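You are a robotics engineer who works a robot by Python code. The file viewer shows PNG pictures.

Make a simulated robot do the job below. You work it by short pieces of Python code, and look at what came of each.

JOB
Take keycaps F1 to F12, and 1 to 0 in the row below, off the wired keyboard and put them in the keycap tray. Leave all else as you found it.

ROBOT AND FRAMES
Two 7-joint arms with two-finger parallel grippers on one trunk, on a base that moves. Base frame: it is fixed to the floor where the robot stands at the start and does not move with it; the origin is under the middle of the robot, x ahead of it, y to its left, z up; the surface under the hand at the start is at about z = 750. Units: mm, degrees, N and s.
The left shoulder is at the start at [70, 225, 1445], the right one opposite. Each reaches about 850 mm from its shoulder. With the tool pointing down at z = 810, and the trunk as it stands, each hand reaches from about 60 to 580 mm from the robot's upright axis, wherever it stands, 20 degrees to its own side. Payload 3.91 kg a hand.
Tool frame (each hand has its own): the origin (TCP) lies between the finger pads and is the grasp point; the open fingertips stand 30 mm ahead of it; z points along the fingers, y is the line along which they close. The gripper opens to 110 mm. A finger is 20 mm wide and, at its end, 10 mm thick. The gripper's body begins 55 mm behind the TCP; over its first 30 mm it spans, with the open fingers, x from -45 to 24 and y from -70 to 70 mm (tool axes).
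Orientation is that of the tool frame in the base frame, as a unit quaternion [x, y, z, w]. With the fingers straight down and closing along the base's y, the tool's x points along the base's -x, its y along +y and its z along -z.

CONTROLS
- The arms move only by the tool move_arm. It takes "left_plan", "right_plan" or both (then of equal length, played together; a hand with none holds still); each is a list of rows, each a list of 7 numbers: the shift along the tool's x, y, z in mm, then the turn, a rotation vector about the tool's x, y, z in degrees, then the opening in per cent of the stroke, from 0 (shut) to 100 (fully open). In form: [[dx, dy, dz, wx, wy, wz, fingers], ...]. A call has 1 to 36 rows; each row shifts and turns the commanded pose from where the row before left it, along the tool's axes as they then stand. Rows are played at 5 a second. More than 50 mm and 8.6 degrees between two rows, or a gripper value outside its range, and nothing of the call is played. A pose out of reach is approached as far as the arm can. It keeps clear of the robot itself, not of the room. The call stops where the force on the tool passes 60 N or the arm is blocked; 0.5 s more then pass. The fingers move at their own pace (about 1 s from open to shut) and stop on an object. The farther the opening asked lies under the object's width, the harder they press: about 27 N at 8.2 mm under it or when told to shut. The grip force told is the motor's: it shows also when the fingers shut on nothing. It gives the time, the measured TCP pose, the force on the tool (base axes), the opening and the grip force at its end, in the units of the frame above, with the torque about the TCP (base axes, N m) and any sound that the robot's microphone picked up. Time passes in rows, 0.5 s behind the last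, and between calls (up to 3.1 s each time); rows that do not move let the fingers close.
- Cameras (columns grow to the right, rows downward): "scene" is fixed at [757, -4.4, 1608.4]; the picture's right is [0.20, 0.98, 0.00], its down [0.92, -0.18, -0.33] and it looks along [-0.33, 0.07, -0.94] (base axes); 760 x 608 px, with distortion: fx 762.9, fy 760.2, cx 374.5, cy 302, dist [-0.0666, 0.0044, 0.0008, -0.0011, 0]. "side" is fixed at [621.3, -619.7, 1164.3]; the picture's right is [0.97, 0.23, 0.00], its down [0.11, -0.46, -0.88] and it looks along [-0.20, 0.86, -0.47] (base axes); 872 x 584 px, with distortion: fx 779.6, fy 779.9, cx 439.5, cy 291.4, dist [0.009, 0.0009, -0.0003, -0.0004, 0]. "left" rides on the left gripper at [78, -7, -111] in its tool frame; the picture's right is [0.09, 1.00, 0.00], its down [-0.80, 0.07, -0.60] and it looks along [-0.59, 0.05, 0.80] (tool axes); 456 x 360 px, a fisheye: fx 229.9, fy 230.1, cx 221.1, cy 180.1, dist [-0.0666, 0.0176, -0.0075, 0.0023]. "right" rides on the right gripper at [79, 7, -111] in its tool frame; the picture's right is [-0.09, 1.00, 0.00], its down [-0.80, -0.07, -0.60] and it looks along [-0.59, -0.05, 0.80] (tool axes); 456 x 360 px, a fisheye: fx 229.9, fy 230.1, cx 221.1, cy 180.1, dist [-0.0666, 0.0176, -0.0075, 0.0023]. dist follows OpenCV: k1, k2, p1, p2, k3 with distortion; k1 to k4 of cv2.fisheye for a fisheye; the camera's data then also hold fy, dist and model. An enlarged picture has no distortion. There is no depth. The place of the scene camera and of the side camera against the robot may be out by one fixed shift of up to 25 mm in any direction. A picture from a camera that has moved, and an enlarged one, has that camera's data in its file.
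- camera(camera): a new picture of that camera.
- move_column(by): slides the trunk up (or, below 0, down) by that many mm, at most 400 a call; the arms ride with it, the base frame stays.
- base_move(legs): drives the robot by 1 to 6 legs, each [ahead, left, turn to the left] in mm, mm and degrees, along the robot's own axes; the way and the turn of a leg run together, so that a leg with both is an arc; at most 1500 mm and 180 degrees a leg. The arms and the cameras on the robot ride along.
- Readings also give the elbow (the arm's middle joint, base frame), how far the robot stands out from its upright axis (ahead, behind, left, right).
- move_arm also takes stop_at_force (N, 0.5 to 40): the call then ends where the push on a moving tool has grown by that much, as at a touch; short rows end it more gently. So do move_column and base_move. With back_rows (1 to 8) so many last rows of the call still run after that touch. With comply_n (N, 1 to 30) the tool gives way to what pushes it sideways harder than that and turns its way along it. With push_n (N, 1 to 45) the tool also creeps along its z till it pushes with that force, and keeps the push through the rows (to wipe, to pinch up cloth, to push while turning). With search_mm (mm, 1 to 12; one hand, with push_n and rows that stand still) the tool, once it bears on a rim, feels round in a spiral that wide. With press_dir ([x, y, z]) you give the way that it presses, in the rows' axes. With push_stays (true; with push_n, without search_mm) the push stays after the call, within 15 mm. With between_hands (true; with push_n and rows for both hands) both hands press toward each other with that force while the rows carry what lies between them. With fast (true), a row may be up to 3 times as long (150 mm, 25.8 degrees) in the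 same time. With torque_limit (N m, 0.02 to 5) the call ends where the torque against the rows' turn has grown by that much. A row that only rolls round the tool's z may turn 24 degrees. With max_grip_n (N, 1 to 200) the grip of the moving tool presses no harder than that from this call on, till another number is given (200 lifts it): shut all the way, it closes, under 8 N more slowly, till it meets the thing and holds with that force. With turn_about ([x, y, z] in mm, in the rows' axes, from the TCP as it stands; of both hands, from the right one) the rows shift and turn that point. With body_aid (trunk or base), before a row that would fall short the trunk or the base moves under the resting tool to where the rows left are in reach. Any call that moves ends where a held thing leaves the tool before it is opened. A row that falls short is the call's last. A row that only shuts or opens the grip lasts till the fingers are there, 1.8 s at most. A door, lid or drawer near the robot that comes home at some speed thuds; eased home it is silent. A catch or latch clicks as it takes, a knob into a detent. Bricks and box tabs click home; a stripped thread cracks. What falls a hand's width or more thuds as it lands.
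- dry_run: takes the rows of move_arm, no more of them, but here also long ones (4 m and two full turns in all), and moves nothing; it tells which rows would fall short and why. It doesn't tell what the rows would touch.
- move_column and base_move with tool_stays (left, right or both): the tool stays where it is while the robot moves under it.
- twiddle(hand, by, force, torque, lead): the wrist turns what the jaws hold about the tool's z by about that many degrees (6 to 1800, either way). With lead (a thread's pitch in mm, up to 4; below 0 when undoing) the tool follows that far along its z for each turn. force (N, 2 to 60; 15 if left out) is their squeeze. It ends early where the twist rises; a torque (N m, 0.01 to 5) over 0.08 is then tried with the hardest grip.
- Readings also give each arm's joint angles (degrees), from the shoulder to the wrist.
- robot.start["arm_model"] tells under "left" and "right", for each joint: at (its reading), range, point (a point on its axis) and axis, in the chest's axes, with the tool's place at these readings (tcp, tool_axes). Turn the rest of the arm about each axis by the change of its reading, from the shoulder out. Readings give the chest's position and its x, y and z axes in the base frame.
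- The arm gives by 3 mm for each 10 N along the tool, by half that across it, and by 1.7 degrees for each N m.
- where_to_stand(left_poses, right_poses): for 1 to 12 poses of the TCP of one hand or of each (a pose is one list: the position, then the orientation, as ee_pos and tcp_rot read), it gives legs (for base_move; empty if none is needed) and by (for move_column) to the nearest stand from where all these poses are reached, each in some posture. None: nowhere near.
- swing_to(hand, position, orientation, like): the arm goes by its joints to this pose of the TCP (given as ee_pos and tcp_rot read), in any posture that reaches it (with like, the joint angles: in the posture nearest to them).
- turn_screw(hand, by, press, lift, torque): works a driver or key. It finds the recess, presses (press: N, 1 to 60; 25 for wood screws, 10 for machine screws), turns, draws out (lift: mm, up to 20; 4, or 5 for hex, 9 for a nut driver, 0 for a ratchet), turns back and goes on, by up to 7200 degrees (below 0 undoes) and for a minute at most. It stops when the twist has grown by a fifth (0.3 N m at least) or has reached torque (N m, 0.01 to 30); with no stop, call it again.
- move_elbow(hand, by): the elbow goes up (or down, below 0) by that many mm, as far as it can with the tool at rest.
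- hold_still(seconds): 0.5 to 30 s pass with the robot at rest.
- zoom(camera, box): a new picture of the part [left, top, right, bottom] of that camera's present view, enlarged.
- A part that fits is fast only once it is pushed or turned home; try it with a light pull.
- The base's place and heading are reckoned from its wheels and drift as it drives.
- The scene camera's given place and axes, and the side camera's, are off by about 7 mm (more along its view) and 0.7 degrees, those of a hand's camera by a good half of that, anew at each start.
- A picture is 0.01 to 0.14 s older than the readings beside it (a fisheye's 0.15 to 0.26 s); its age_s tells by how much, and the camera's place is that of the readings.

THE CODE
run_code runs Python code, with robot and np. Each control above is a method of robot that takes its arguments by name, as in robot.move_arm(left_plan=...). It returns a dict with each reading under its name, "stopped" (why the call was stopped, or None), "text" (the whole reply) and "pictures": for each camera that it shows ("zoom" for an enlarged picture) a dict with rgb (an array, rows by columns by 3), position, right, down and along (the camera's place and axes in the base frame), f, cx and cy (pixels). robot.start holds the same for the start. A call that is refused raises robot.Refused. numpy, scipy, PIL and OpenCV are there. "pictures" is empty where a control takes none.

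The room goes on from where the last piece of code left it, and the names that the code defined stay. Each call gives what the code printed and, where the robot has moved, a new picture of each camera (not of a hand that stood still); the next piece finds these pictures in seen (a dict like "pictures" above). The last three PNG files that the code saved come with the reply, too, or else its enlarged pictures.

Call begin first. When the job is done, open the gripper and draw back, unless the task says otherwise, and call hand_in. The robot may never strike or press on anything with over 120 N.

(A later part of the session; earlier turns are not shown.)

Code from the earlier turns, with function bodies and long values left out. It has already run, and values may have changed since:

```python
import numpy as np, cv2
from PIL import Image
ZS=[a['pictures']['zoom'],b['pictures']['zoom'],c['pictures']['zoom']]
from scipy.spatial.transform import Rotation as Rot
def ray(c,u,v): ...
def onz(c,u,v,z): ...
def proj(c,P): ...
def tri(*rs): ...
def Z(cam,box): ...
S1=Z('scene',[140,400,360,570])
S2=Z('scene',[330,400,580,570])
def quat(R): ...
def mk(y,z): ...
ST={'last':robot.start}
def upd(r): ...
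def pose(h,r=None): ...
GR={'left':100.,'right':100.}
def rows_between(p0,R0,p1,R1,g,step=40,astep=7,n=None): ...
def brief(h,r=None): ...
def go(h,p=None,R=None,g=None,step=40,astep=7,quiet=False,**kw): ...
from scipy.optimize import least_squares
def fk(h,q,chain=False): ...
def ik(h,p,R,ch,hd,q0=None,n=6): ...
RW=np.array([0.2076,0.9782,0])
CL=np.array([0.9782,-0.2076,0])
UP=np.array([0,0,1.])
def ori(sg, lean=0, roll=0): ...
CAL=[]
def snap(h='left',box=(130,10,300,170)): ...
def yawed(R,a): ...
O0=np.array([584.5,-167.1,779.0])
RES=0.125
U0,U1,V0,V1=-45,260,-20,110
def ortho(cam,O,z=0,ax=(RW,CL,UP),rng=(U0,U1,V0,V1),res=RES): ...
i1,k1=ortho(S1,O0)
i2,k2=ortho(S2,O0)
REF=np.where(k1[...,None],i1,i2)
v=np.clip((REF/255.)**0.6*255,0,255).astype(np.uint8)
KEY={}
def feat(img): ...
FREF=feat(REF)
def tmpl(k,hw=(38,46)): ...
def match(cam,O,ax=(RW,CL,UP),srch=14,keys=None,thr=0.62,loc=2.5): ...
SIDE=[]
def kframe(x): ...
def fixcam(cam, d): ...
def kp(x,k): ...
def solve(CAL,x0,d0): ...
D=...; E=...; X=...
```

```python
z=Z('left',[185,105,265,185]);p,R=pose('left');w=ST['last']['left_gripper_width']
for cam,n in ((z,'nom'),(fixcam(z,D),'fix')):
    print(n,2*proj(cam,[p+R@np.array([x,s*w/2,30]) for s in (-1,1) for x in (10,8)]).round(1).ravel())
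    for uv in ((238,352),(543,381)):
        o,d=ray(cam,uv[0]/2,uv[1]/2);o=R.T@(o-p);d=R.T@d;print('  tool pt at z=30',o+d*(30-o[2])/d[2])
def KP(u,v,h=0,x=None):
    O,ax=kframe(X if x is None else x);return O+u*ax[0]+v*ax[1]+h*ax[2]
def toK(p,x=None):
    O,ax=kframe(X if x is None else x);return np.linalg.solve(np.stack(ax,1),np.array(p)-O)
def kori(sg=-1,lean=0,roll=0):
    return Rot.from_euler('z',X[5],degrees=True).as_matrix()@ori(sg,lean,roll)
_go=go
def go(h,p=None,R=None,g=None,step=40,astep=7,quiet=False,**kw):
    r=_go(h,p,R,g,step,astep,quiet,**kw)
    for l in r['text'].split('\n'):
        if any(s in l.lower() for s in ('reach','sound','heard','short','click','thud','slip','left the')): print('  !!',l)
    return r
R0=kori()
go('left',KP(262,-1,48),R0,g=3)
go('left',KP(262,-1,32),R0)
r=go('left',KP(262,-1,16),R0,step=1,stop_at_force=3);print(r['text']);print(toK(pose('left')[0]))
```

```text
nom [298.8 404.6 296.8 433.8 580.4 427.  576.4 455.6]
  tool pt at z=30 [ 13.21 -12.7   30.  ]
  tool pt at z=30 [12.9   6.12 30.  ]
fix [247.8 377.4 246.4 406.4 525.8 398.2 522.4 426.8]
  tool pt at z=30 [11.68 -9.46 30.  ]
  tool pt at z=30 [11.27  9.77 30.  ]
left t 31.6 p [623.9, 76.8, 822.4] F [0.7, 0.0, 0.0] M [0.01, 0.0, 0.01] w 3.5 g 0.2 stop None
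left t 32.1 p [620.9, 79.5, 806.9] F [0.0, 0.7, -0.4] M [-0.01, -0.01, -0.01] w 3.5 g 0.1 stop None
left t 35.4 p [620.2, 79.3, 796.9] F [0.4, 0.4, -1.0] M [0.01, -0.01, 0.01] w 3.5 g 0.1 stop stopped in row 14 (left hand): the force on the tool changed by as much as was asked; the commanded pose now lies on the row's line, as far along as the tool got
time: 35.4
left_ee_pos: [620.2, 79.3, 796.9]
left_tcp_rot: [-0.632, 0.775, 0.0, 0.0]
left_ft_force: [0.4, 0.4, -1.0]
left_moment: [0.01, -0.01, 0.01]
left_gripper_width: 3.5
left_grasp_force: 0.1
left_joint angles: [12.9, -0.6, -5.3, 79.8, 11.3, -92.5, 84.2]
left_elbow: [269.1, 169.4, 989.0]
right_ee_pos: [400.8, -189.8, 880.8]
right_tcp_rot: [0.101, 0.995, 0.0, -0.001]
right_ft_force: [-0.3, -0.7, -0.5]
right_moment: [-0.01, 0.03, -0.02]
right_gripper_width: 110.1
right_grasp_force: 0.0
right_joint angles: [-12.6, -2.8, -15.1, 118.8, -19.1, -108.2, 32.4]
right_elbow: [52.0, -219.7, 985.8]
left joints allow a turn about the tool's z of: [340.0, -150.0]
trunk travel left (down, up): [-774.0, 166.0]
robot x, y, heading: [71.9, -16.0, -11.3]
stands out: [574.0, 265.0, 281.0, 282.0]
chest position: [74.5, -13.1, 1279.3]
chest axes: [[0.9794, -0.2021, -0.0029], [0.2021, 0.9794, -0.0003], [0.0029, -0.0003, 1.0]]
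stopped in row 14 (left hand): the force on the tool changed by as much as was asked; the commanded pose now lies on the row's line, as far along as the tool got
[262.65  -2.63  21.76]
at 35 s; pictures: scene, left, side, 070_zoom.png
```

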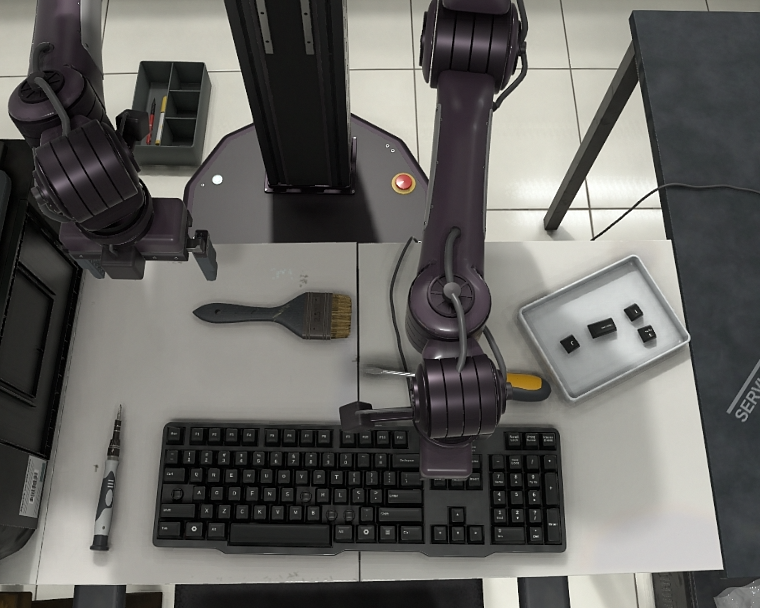

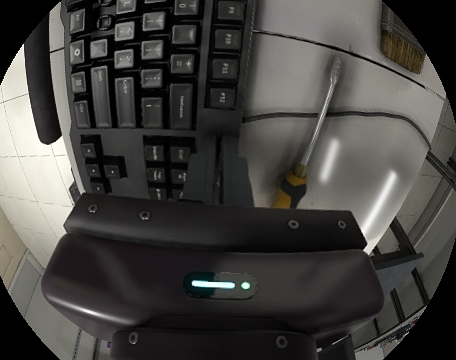

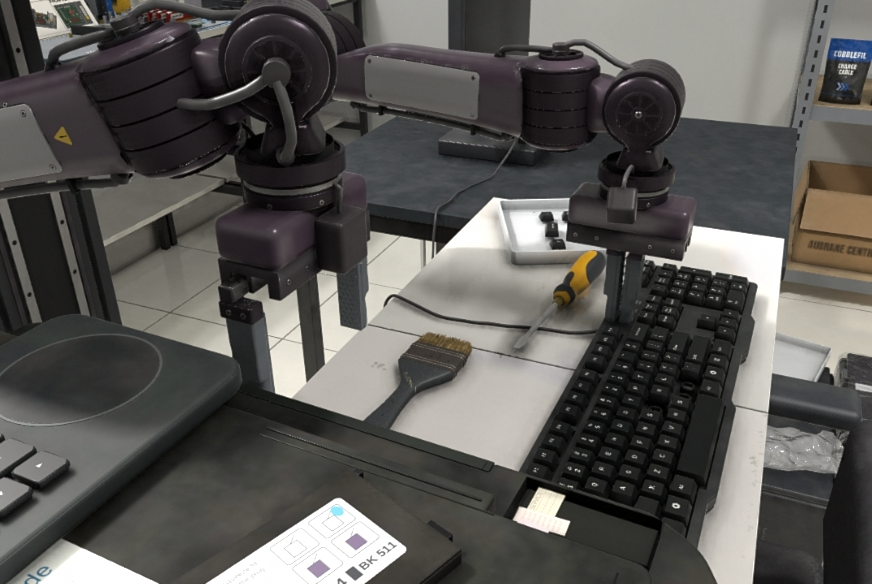

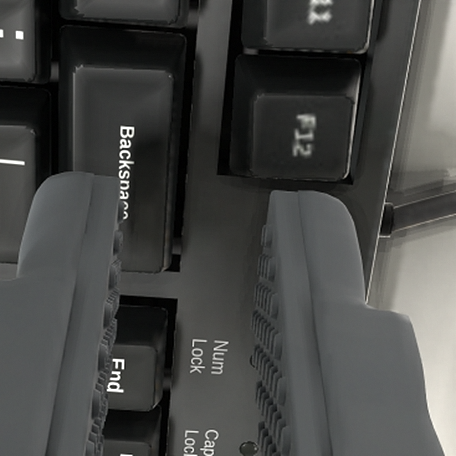

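```python
def rel(h,d,g=None,still=2,n=1,**kw):
    p,R=pose(h)
    if g is not None: GR[h]=g
    dd=R.T@np.array(d,float)/n
    rows=[[*map(float,dd),0,0,0,float(GR[h])]]*n+[[0,0,0,0,0,0,float(GR[h])]]*still
    return upd(robot.move_arm(**{h+'_plan':rows},**kw))
for i in range(6):
    r=rel('left',[0,0,-0.5],still=3);print(toK(pose('left')[0]),r['left_ft_force'],r['left_moment'])
    if r['left_ft_force'][2]>7: break
print(r['text'])
r=rel('left',[0,0,20],n=2);print(toK(pose('left')[0]))
for d in (CL*1,CL*1,CL*1,-CL,-CL,-CL,RW,RW,RW,-RW,-RW,-RW,UP*0,UP*0):
    r=rel('left',d);print(d,toK(pose('left')[0]),r['chest position'])
```

```text
[262.55  -2.61  21.77] [0.8, 0.1, -0.9] [0.01, 0.01, 0.0]
[262.53  -2.19  21.57] [1.2, 1.5, 2.8] [0.08, -0.02, -0.04]
[262.55  -2.1   21.57] [0.7, 2.5, 4.0] [0.04, 0.03, -0.03]
[262.46  -2.08  21.57] [0.2, 2.4, 4.0] [0.04, 0.02, -0.03]
[262.46  -2.08  21.57] [-1.0, 1.8, 7.2] [0.06, 0.09, -0.04]
time: 39.9
left_ee_pos: [620.7, 79.0, 796.7]
left_tcp_rot: [-0.632, 0.775, 0.001, 0.001]
left_ft_force: [-1.0, 1.8, 7.2]
left_mean force: [-0.06, 2.83, 6.86]
left_moment: [0.06, 0.09, -0.04]
left_gripper_width: 3.3
left_grasp_force: 0.1
left_joint angles: [13.1, -0.7, -5.4, 79.4, 11.4, -92.4, 84.2]
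left_elbow: [271.1, 168.1, 991.3]
right_ee_pos: [400.5, -189.6, 880.8]
right_tcp_rot: [0.101, 0.995, 0.0, -0.001]
right_ft_force: [-0.8, 0.7, 0.3]
right_mean force: [-0.11, -0.1, 0.22]
right_moment: [0.01, -0.01, 0.01]
right_gripper_width: 110.1
right_grasp_force: 0.1
right_joint angles: [-12.6, -2.8, -15.0, 118.7, -19.1, -108.2, 32.3]
right_elbow: [52.0, -219.7, 985.8]
left joints allow a turn about the tool's z of: [350.0, -150.0]
trunk travel left (down, up): [-774.0, 166.0]
robot x, y, heading: [71.8, -16.0, -11.3]
stands out: [575.0, 265.0, 281.0, 282.0]
chest position: [74.7, -14.8, 1279.5]
chest axes: [[0.9794, -0.202, -0.0021], [0.202, 0.9794, -0.0004], [0.0021, 0.0, 1.0]]
[260.89  -2.66  36.87]
[ 0.98 -0.21  0.  ] [260.74  -1.41  38.28] [74.9, -15.3, 1279.1]
[ 0.98 -0.21  0.  ] [261.15  -0.88  37.68] [74.9, -15.3, 1279.1]
[ 0.98 -0.21  0.  ] [261.37   0.2   37.69] [74.9, -15.3, 1279.1]
[-0.98  0.21 -0.  ] [262.29   0.21  39.08] [74.8, -15.3, 1279.1]
[-0.98  0.21 -0.  ] [262.39   0.19  38.98] [74.9, -15.3, 1279.1]
[-0.98  0.21 -0.  ] [260.93  -3.49  38.47] [74.8, -15.3, 1279.1]
[0.21 0.98 0.  ] [263.64  -3.73  38.55] [74.9, -15.3, 1279.1]
[0.21 0.98 0.  ] [263.52  -3.81  38.45] [74.8, -15.3, 1279.1]
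[0.21 0.98 0.  ] [263.78  -3.05  38.96] [74.8, -15.3, 1279.1]
[-0.21 -0.98 -0.  ] [264.37  -2.15  39.26] [74.9, -15.3, 1279.1]
[-0.21 -0.98 -0.  ] [263.28  -2.43  37.66] [74.8, -15.3, 1279.1]
[-0.21 -0.98 -0.  ] [262.33  -2.65  38.77] [74.8, -15.3, 1279.1]
[0. 0. 0.] [262.33  -2.65  38.77] [74.8, -15.3, 1279.1]
[0. 0. 0.] [262.42  -2.67  38.67] [74.8, -15.3, 1279.1]
at 51 s; pictures: scene, left, side
```

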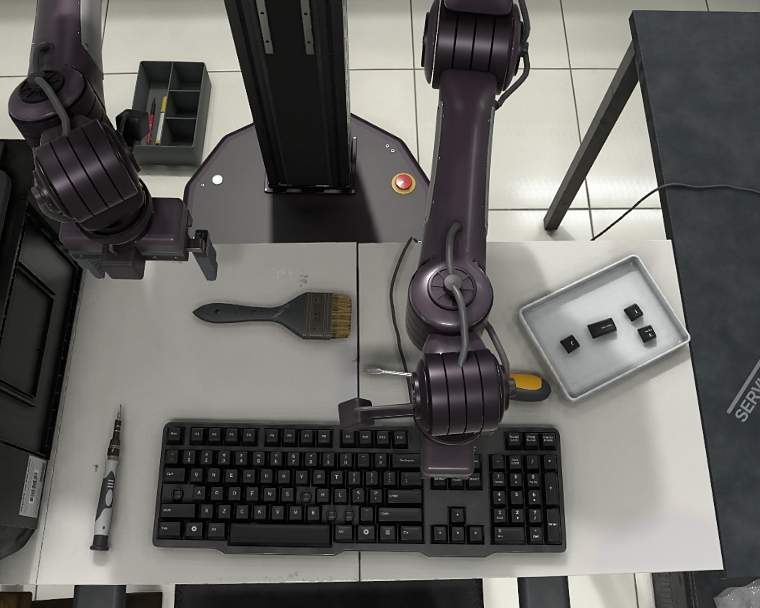

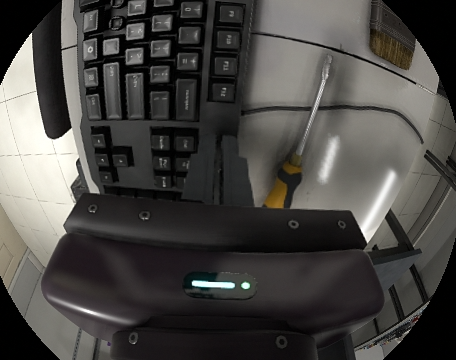

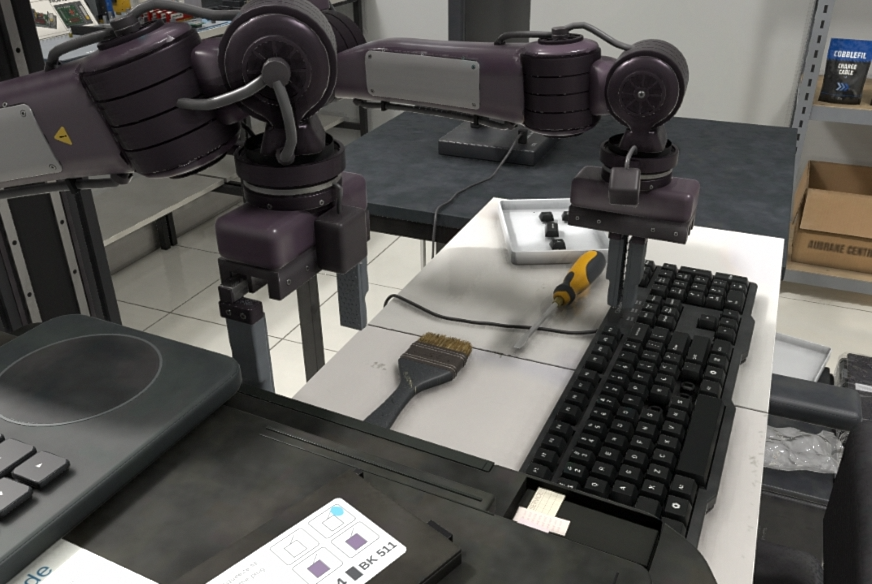

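```python
u,v=KEY['F12']
go('left',KP(u,v,60),R0,g=15.5)
def err(h,R):
    p,Rm=pose(h);return Rot.from_matrix(Rm@R.T).as_rotvec(degrees=True)
def tipK(h='left'):
    p,R=pose(h);return toK(p+30*R[:,2])
print(u,v)
for i in range(4):
    rel('left',[0,0,-15],n=3,still=0);print('down',tipK(),err('left',R0))
    if i<3: rel('left',[0,0,15],n=1,still=0);print('up  ',tipK(),err('left',R0))
for i in range(5):
    rel('left',[0,0,-1.5],n=1,still=0);print('step',tipK(),err('left',R0))
rel('left',[0,0,22],n=1,still=0)
for i in range(3):
    rel('left',[0,0,-20],n=20,still=2);print('slow',tipK(),err('left',R0))
    rel('left',[0,0,20],n=1,still=0);print('up  ',tipK(),err('left',R0))
print(ST['last']['left_gripper_width'])
```

```text
left t 51.6 p [614.6, 37.3, 834.0] F [-0.1, -0.1, -0.1] M [0.0, 0.01, -0.01] w 17.2 g 0.0 stop None
220.875 -2.1536375
down [219.07  -1.19  13.44] [0.02 0.16 0.41]
up   [219.62  -0.39  30.75] [0.   0.   0.41]
down [219.02  -2.    14.74] [0.02 0.16 0.41]
up   [220.11  -2.01  30.13] [0.   0.   0.41]
down [219.77  -2.36  15.53] [0.02 0.16 0.41]
up   [219.8   -1.04  31.44] [0.   0.   0.41]
down [220.9   -1.26  14.64] [0.02 0.16 0.41]
step [219.72  -1.52  12.94] [0.02 0.16 0.41]
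step [219.66  -1.3   12.44] [0.02 0.16 0.41]
step [220.77  -0.29  10.74] [0.02 0.16 0.41]
step [220.36  -1.24   9.44] [0.   0.   0.41]
step [220.61  -1.45   5.04] [0.02 0.16 0.41]
slow [220.47  -0.73   9.34] [0.02 0.16 0.41]
up   [219.27  -1.13  30.24] [0.   0.   0.41]
slow [220.65  -0.36   9.44] [0.02 0.16 0.41]
up   [219.55  -2.2   29.44] [0.   0.   0.41]
slow [220.52  -1.96   8.93] [0.02 0.16 0.41]
up   [219.99  -1.57  29.24] [0.   0.   0.41]
17.2
at 76 s; pictures: scene, left, side
```

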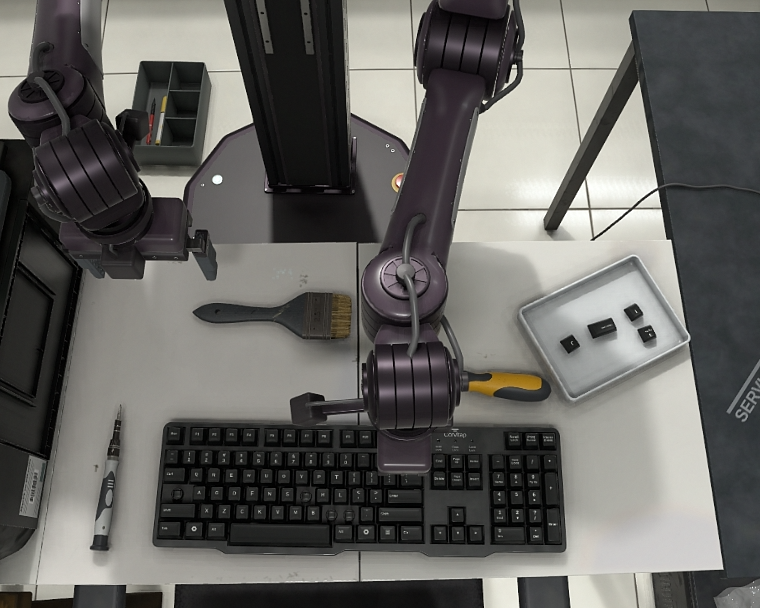

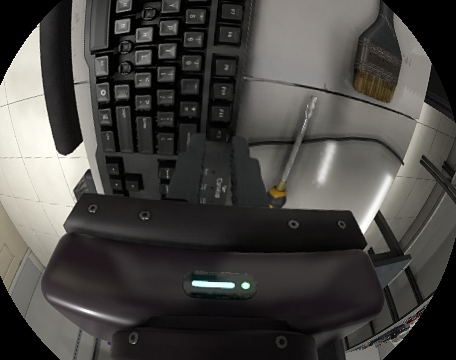

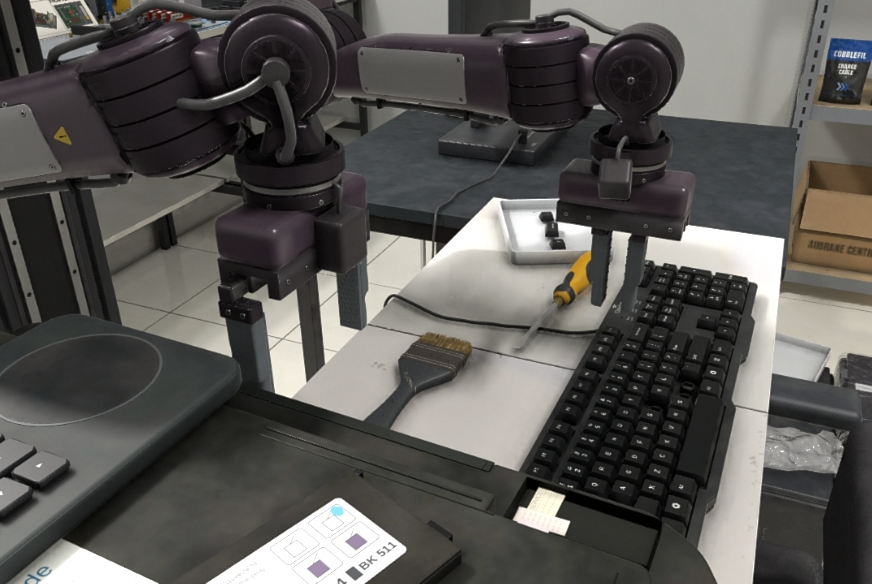

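```python
GONE=set()
def vis(box=(140,25,290,165),h='left',show=False,srch=5,Dd=None):
    z=Z(h,box);cam=fixcam(z,D if Dd is None else Dd);O,ax=kframe(X)
    m,sh=match(cam,O,ax,srch=srch,loc=2,keys=[k for k in KEY if k not in GONE])
    ks=list(m);P=np.array([kp(X,k) for k in ks]);uv=np.array([m[k] for k in ks])
    p,R=pose(h)
    # camera's nominal place tells the reading it was made with
    A=np.stack([z['right'],z['down'],z['along']],1)
    p=np.array(z['position'])-R@CAMOFF[h]
    tip=p+30*R[:,2]
    def mv(e):
        dR=Rot.from_rotvec(e[3:],degrees=True).as_matrix();c=dict(cam)
        c['position']=tip+dR@(cam['position']-tip)+e[:3]
        for a in ('right','down','along'): c[a]=dR@cam[a]
        return c
    f=lambda e:np.r_[((proj(mv(e),P)-uv)/0.6).ravel(),e[:3]/5,e[3:5]/0.15,e[5]/1.0]
    o=least_squares(f,np.zeros(6),loss='soft_l1')
    V=dict(tip=toK(tip+o.x[:3]),e=o.x,n=len(ks),rms=float(np.sqrt(np.mean(o.fun[:-6]**2))*0.6),cam=mv(o.x),m=m)
    if show: print('vis',V['tip'],'e',V['e'],V['n'],round(V['rms'],2))
    return V
CAMOFF={}
for h in ('left','right'):
    p,R=pose(h,robot.start);CAMOFF[h]=R.T@(robot.start['pictures'][h]['position']-p)
print(CAMOFF,[c['R'].T@(c['cam']['position']-c['p']) for c in CAL])
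vis(show=True)
rel('left',[0,0,-20],n=2,still=2);print(tipK());vis(show=True)
for d in (CL*1,CL*1,-CL,-CL,RW,-RW,-UP,-UP,-UP):
    rel('left',d);print(d,tipK(),end=' ');vis(show=True)
```

```text
{'left': array([  76.24,   -7.95, -109.55]), 'right': array([  78.32,    5.6 , -109.94])} [array([  79.27,   -8.35, -111.55]), array([  78.52,   -8.64, -110.1 ]), array([  79.17,   -7.04, -110.8 ]), array([  79.15,   -9.19, -109.89]), array([  78.58,   -7.15, -112.93]), array([  78.44,   -8.72, -110.  ]), array([  78.58,   -8.56, -109.8 ]), array([  77.47,   -8.2 , -109.76]), array([  79.18,   -8.05, -110.3 ])]
vis [217.26  -1.79  27.62] e [ 0.25 -0.77 -2.68  0.01 -0.01  0.04] 17 0.07
[218.85  -2.76  11.53]
vis [216.73  -2.22  11.3 ] e [ 0.83  0.64  0.8   0.01 -0.    0.04] 15 0.07
[ 0.98 -0.21  0.  ] [220.65  -0.88  10.54] vis [217.06  -1.41  11.78] e [-0.01 -0.1   1.98  0.01  0.   -0.06] 14 0.09
[ 0.98 -0.21  0.  ] [219.7    0.02   9.65] vis [217.    -0.15  10.96] e [ 0.52 -0.76  0.95  0.01  0.01  0.  ] 14 0.07
[-0.98  0.21 -0.  ] [220.73  -1.5   10.03] vis [217.11  -1.03  11.29] e [ 1.67 -0.23  0.58  0.02 -0.01 -0.04] 15 0.08
[-0.98  0.21 -0.  ] [219.8   -3.04   8.53] vis [217.05  -1.86  10.31] e [-0.26  0.09  0.61  0.   -0.    0.04] 14 0.06
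[0.21 0.98 0.  ] [222.05  -1.97   8.73] vis [217.73  -1.82  10.46] e [ 0.22 -0.15  0.16 -0.   -0.01  0.02] 14 0.06
[-0.21 -0.98 -0.  ] [220.35  -2.34   8.83] vis [217.32  -2.21  10.61] e [ 0.15 -1.27  0.11  0.01 -0.   -0.  ] 14 0.07
[-0. -0. -1.] [220.72  -2.     8.13] vis [217.39  -2.13   9.99] e [ 0.03 -0.62  0.69  0.01 -0.01  0.05] 14 0.08
[-0. -0. -1.] [220.75  -3.33   8.32] vis [217.43  -2.36   8.75] e [ 0.02 -0.93  0.15  0.01  0.   -0.02] 14 0.06
[-0. -0. -1.] [220.55  -2.78   7.23] vis [217.46  -2.57   7.74] e [ 0.11  0.05  0.44  0.01  0.01 -0.02] 14 0.06
at 83 s; pictures: scene, left, side, 133_zoom.png, 135_zoom.png, 137_zoom.png
```

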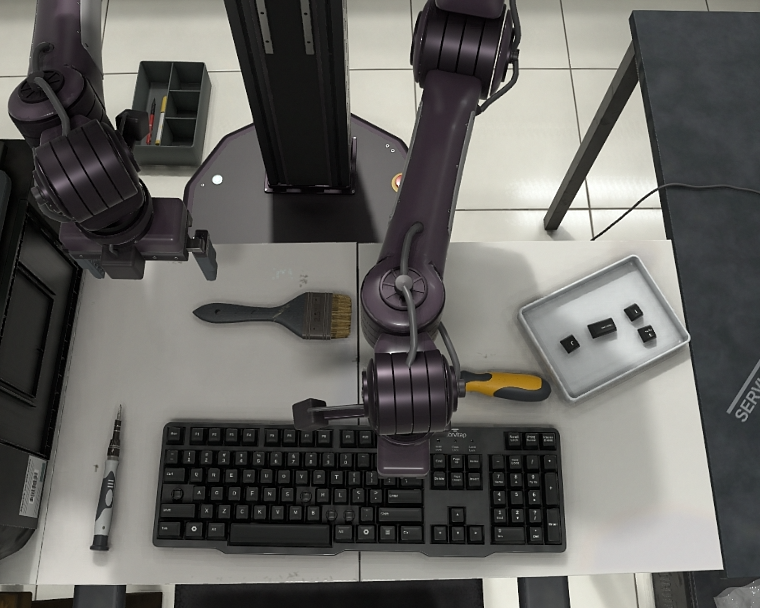

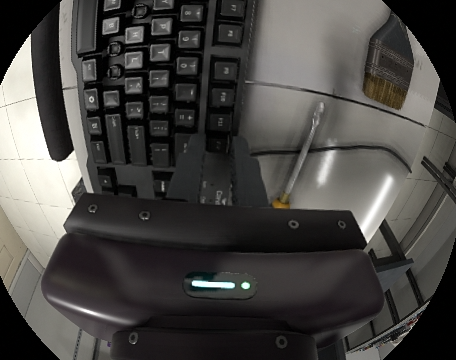

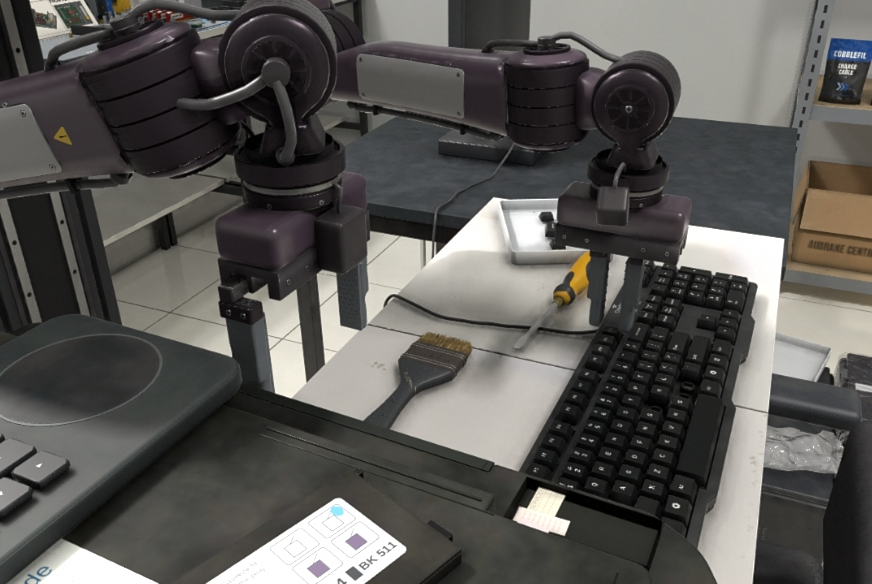

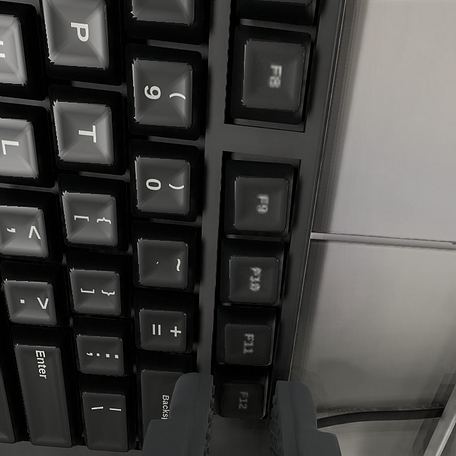

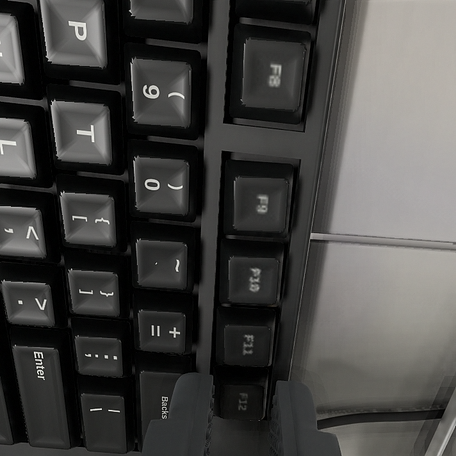

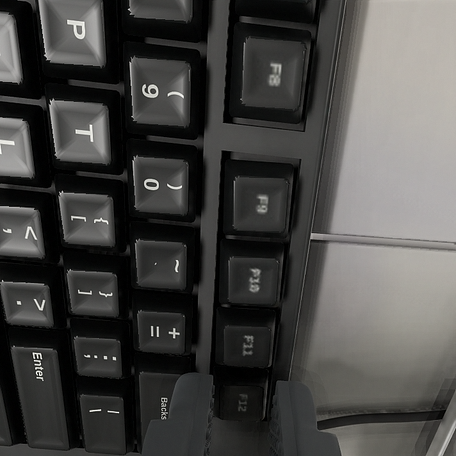

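```python
CAMOFF['left']=np.mean([c['R'].T@(c['cam']['position']-c['p']) for c in CAL],0)
def fit_fixed(obs):
    def f(d):
        r=[d[:3]/15,d[3:]/1.0]
        for z,m in obs:
            ks=list(m);r.append(((proj(fixcam(z,d),[kp(X,k) for k in ks])-np.array([m[k] for k in ks]))/0.7).ravel())
        return np.concatenate(r)
    o=least_squares(f,np.zeros(6),loss='soft_l1');return o.x,np.sqrt(np.mean(o.fun**2))
DS,e=fit_fixed(SIDE);print(DS,e)
SCN=[(z,{k:proj(z,O0+KEY[k][0]*RW+KEY[k][1]*CL)[0] for k in KEY}) for z in (S1,)]
DC,e=fit_fixed(SCN);print(DC,e)
V=vis(show=True)
zs=Z('side',[575,295,665,385]);zh=Z('left',[185,105,265,185])
def recam(z,c):
    z=dict(z)
    for a in ('position','right','down','along'): z[a]=c[a]
    return z
zh=recam(zh,V['cam']);zs=fixcam(zs,DS)
def draw(z,pts,sc=2,gam=0.7):
    im=cv2.resize(np.clip((z['rgb']/255.)**gam*255,0,255).astype(np.uint8),None,fx=sc,fy=sc,interpolation=cv2.INTER_CUBIC)
    if len(pts):
        for q in proj(z,pts): cv2.circle(im,(int(round((q[0]+.5)*sc-.5)),int(round((q[1]+.5)*sc-.5))),2,(255,0,0),-1)
    return im
w=ST['last']['left_gripper_width'];t=V['tip']
pts=[KP(t[0]+a,t[1]+s*(w/2+b),t[2]) for a in (-10,10) for s in (-1,1) for b in (0,10)]+[KP(KEY[k][0]+a*6.3,KEY[k][1]+b*7) for k in ('F12','F11') for a in (-1,1) for b in (-1,1)]
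Image.fromarray(draw(zs,pts,1.5)).save('a.png');Image.fromarray(draw(zh,pts)).save('b.png')
```

```text
[-16.42   7.34  -4.1    0.16  -0.42   0.52] 0.30033175033312787
[-15.43  -6.06   6.81   0.36  -0.    -0.57] 0.12837878519863077
vis [219.93  -2.85   6.7 ] e [ 0.11  0.05  0.44  0.01  0.01 -0.02] 14 0.06
at 83 s; pictures: a.png, b.png
```

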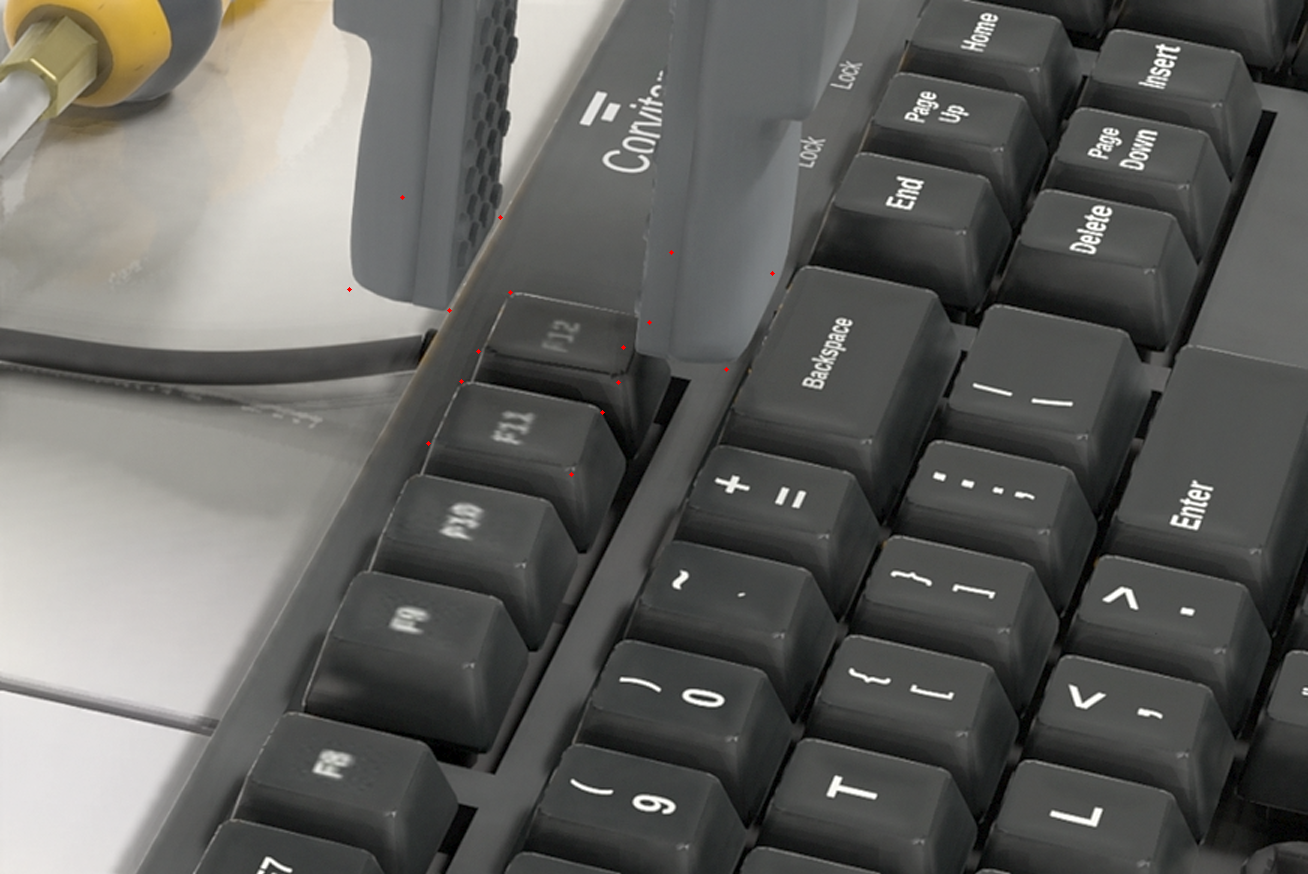

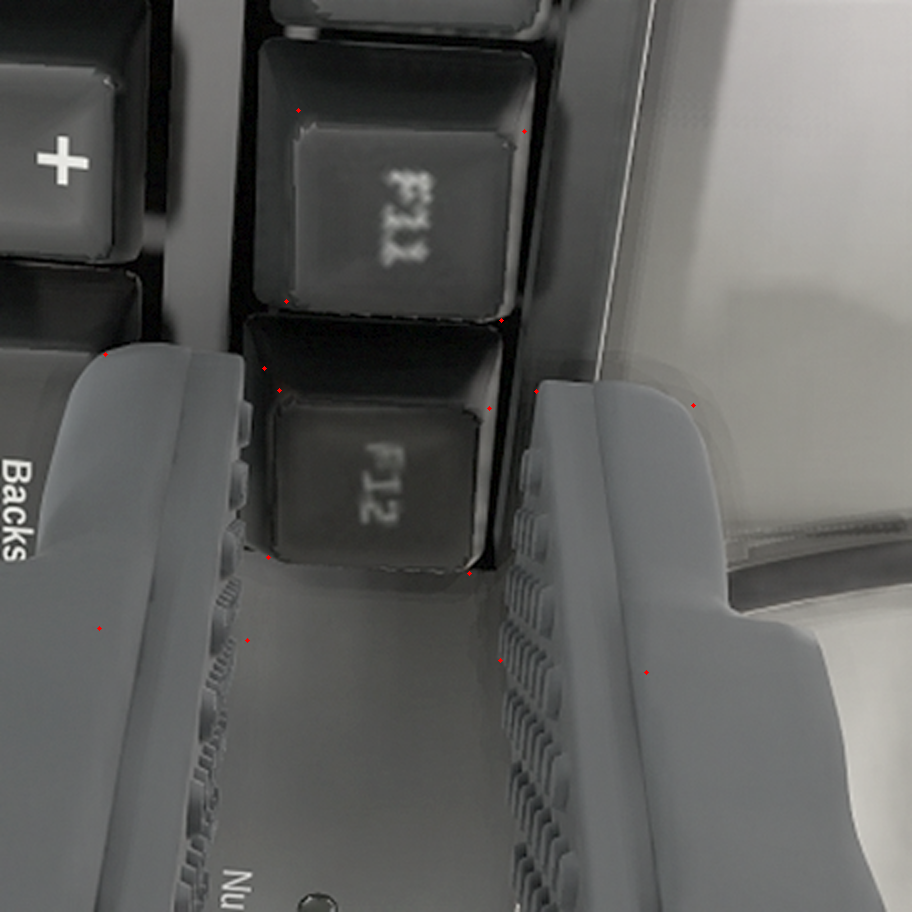

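```python
CAMOFF['left']=CAMOFF['left']+np.array([0,0.6,0])   # finger middle seen 0.6 mm toward the space bar
def kvec(d): 
    O,ax=kframe(X);return np.stack(ax,1)@np.array(d,float)
def gotip(h,t,R,g=None,**kw):
    return go(h,KP(*t)-30*R[:,2],R,g=g,**kw)
def servo(t,tol=(0.6,0.25,0.4),n=4,show=True,**kw):
    for i in range(n):
        V=vis(**kw);d=np.array(t)-V['tip']
        if show: print('  servo',V['tip'],V['n'],round(V['rms'],2))
        if np.all(np.abs(d)<tol): break
        assert np.linalg.norm(d)<9 and V['n']>=4,(d,V['n'])
        rel('left',kvec(d),still=1)
    return V
def look(V,name='a.png',extra=()):
    t=V['tip'];c=proj(fixcam(robot.start['pictures']['side'],DS),KP(*t))[0]
    zs=Z('side',[c[0]-48,c[1]-48,c[0]+48,c[1]+48]);zh=Z('left',[180,100,265,185])
    a=draw(zs,[],1.5)[:,210:1090];b=draw(zh,[],874/456)
    n=min(len(a),len(b));Image.fromarray(np.hstack([a[:n],b[:n]])).save(name)
RF=kori(-1,6,0)
u,v=KEY['F12']
# tip-centre target: far tip 4 deep, near tip 5.7 deep
TF=np.array([u+2.5,v+0.25,-4.9])
zk=np.linalg.solve(np.stack(kframe(X)[1],1),RF[:,2]);print(zk)
gotip('left',TF-zk*16,RF,g=15.8)
V=servo(TF-zk*10)
r=rel('left',RF[:,2]*6,n=3,still=1,stop_at_force=3);brief('left');V=vis(show=True);look(V,'a.png')
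r=rel('left',RF[:,2]*4,n=4,still=1,stop_at_force=3);brief('left');V=vis(show=True);look(V,'b.png')
```

```text
[-0.    0.11 -0.99]
left t 83.9 p [609.8, 41.2, 815.6] F [-0.4, -0.7, -0.9] M [-0.02, 0.01, 0.0] w 17.2 g 0.1 stop None
  servo [222.61  -3.4   11.49] 15 0.08
  servo [222.54  -1.77   5.84] 14 0.1
  servo [222.58  -2.5    4.32] 13 0.1
  servo [224.73  -3.16   3.92] 13 0.07
left t 87.1 p [609.2, 43.7, 804.4] F [-0.3, -0.1, -0.1] M [0.01, -0.01, 0.0] w 17.2 g 0.1 stop None
vis [223.76  -2.93  -0.05] e [-0.14  0.59  1.17  0.01  0.01 -0.09] 13 0.08
left t 88.3 p [609.8, 42.6, 800.5] F [-1.0, -0.8, 1.2] M [-0.03, -0.04, 0.03] w 17.2 g 0.1 stop None
vis [223.74  -2.07  -3.15] e [ 0.5  -0.38  0.82  0.02  0.01 -0.04] 13 0.19
at 88 s; pictures: scene, left, side, a.png, b.png
```

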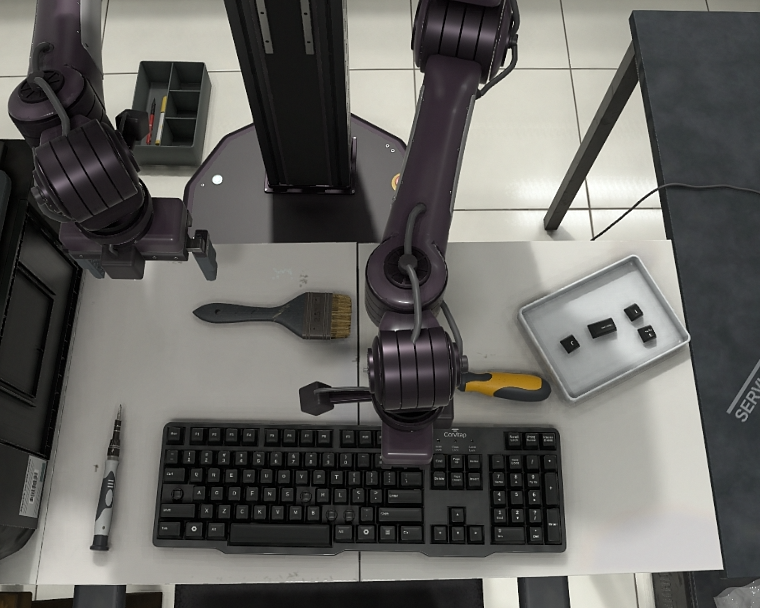

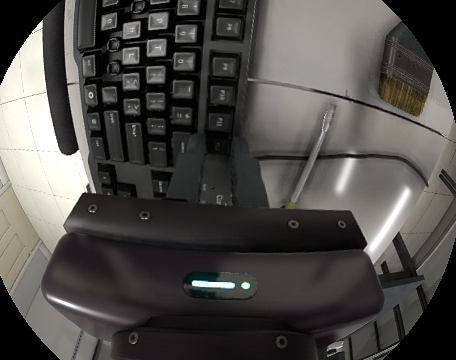

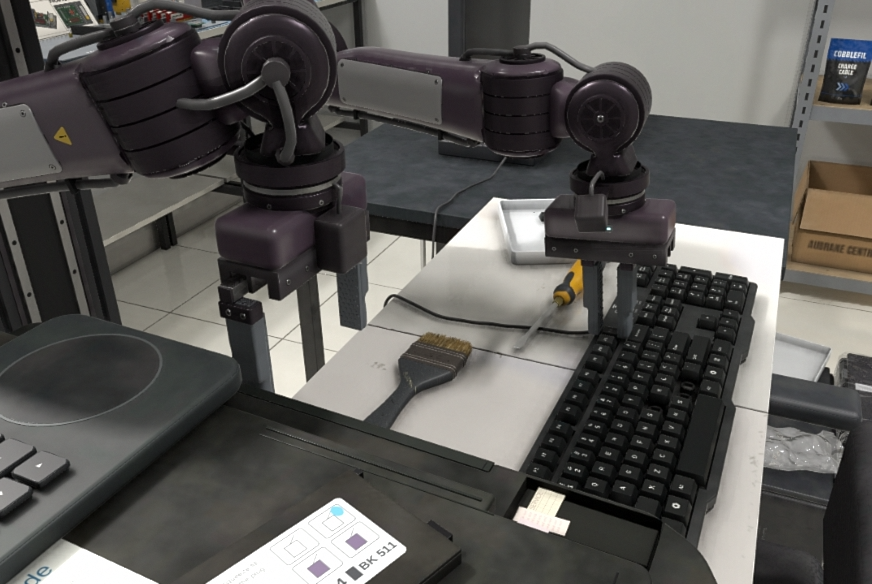

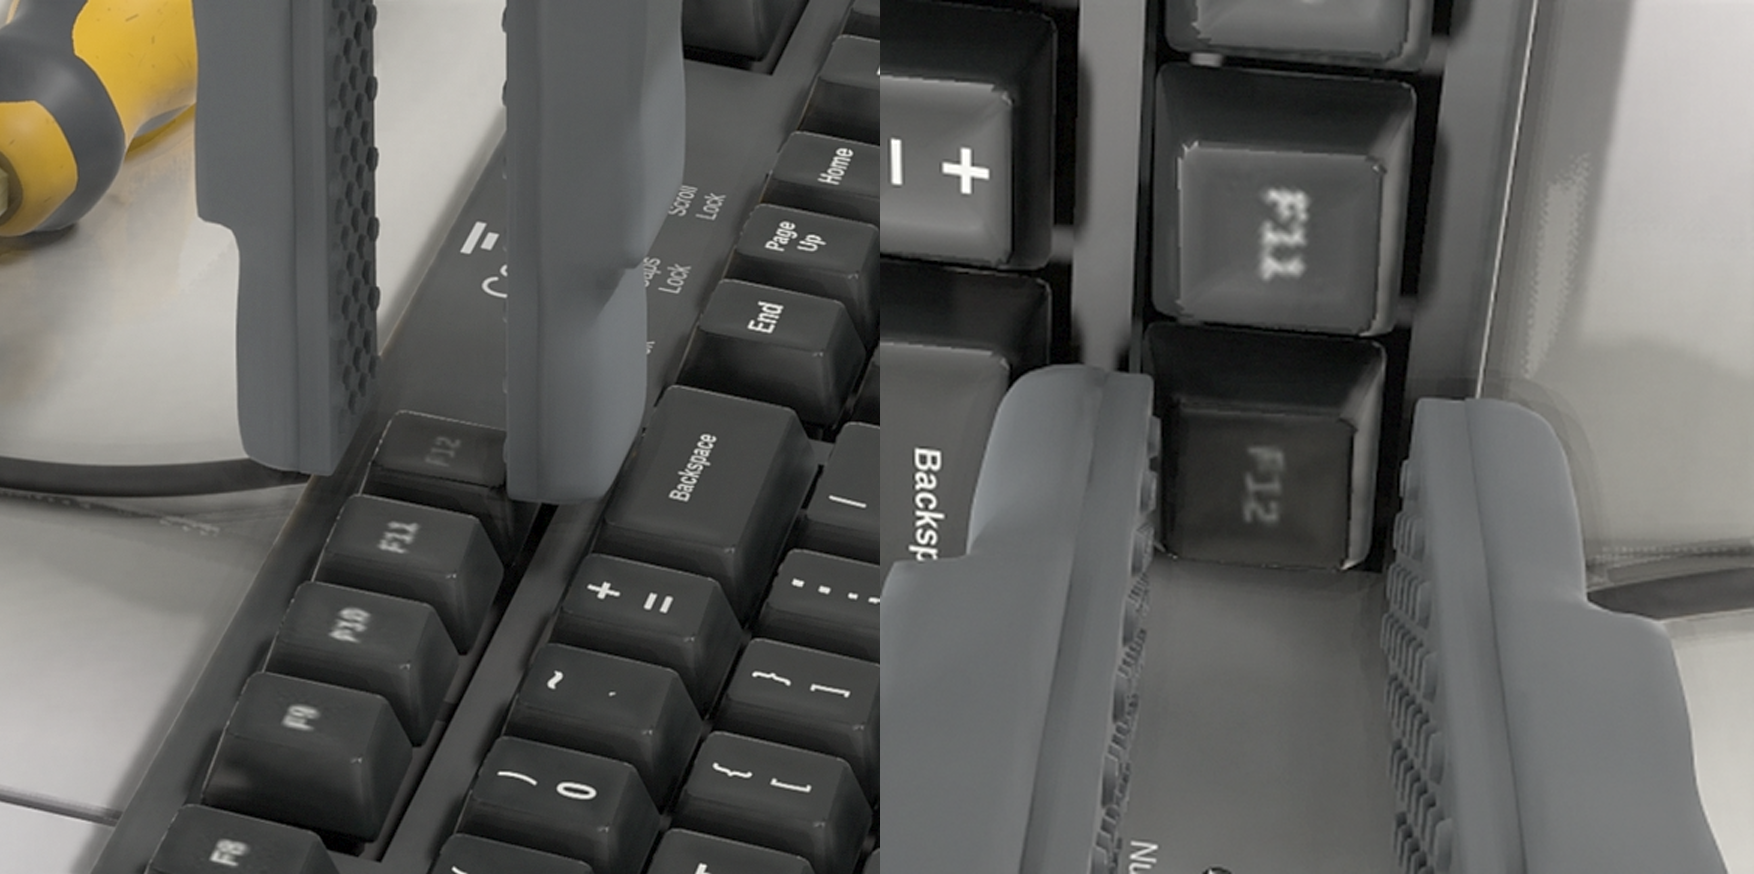

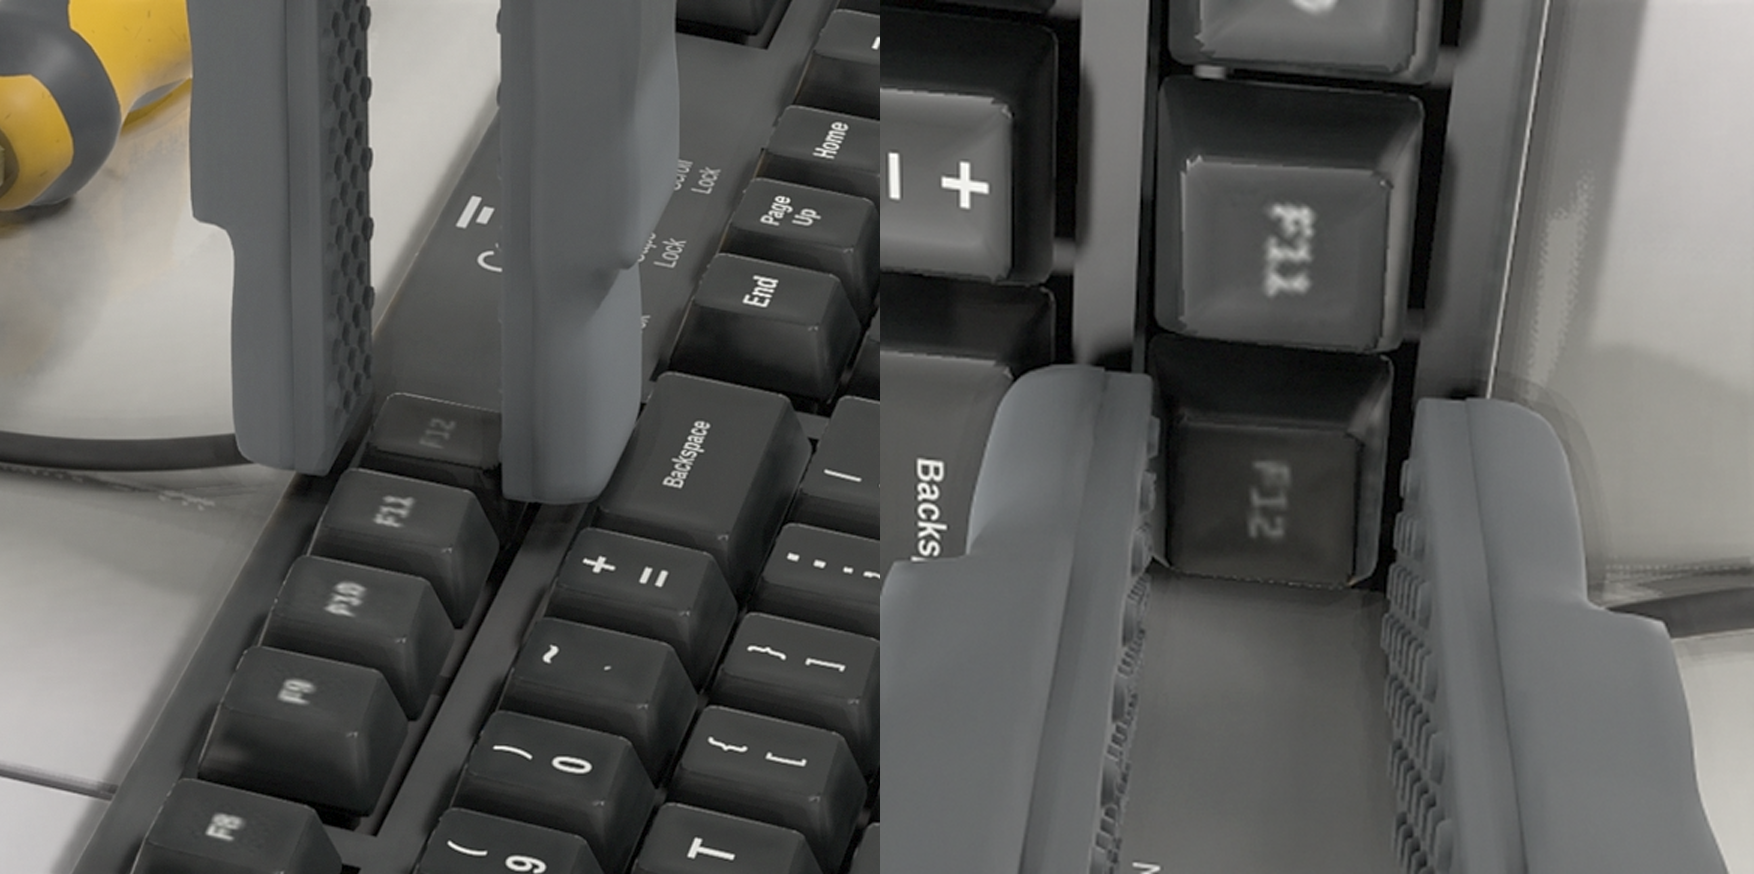

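```python
r=rel('left',kvec([0,0.4,-1.5]),n=2,still=3);brief('left');V=vis(show=True)
r=rel('left',[0,0,0],g=0,still=4);brief('left');V=vis(show=True);look(V,'a.png')
GONE.add('F12')
for i in range(6):
    r=rel('left',[0,0,1.0],still=3);print(i,r.get('left_mean force'),r['left_moment'],r['left_gripper_width'],r['left_grasp_force'],r['stopped'],tipK(),[l for l in r['text'].split('\n') if 'sound' in l or 'click' in l],end=' ');V=vis(show=True)
look(V,'b.png')
```

```text
left t 89.4 p [609.0, 43.4, 799.5] F [0.3, 1.4, 1.9] M [0.02, -0.03, 0.07] w 17.2 g 0.9 stop None
vis [223.57  -2.47  -5.02] e [ 0.88 -1.01  0.07  0.05  0.03 -0.13] 13 0.71
left t 91.0 p [609.0, 41.7, 800.3] F [-2.5, 1.4, 6.8] M [0.06, 0.04, 0.05] w 0.0 g 18.7 stop None
Traceback (most recent call last):
  File "code22", line 3, in <module>
    r=rel('left',[0,0,0],g=0,still=4);brief('left');V=vis(show=True);look(V,'a.png')
                                                      ~~~^^^^^^^^^^^
  File "code19", line 18, in vis
    o=least_squares(f,np.zeros(6),loss='soft_l1')
  File "code19", line 17, in <lambda>
    f=lambda e:np.r_[((proj(mv(e),P)-uv)/0.6).ravel(),e[:3]/5,e[3:5]/0.15,e[5]/1.0]
                       ~~~~^^^^^^^^^
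  File "code3", line 17, in proj
    P=np.atleast_2d(P)-np.array(c['position'])
      ~~~~~~~~~~~~~~~~^~~~~~~~~~~~~~~~~~~~~~~~
ValueError: operands could not be broadcast together with shapes (1,0) (3,)
at 91 s; pictures: scene, left, side, 161_zoom.png, 163_zoom.png
```

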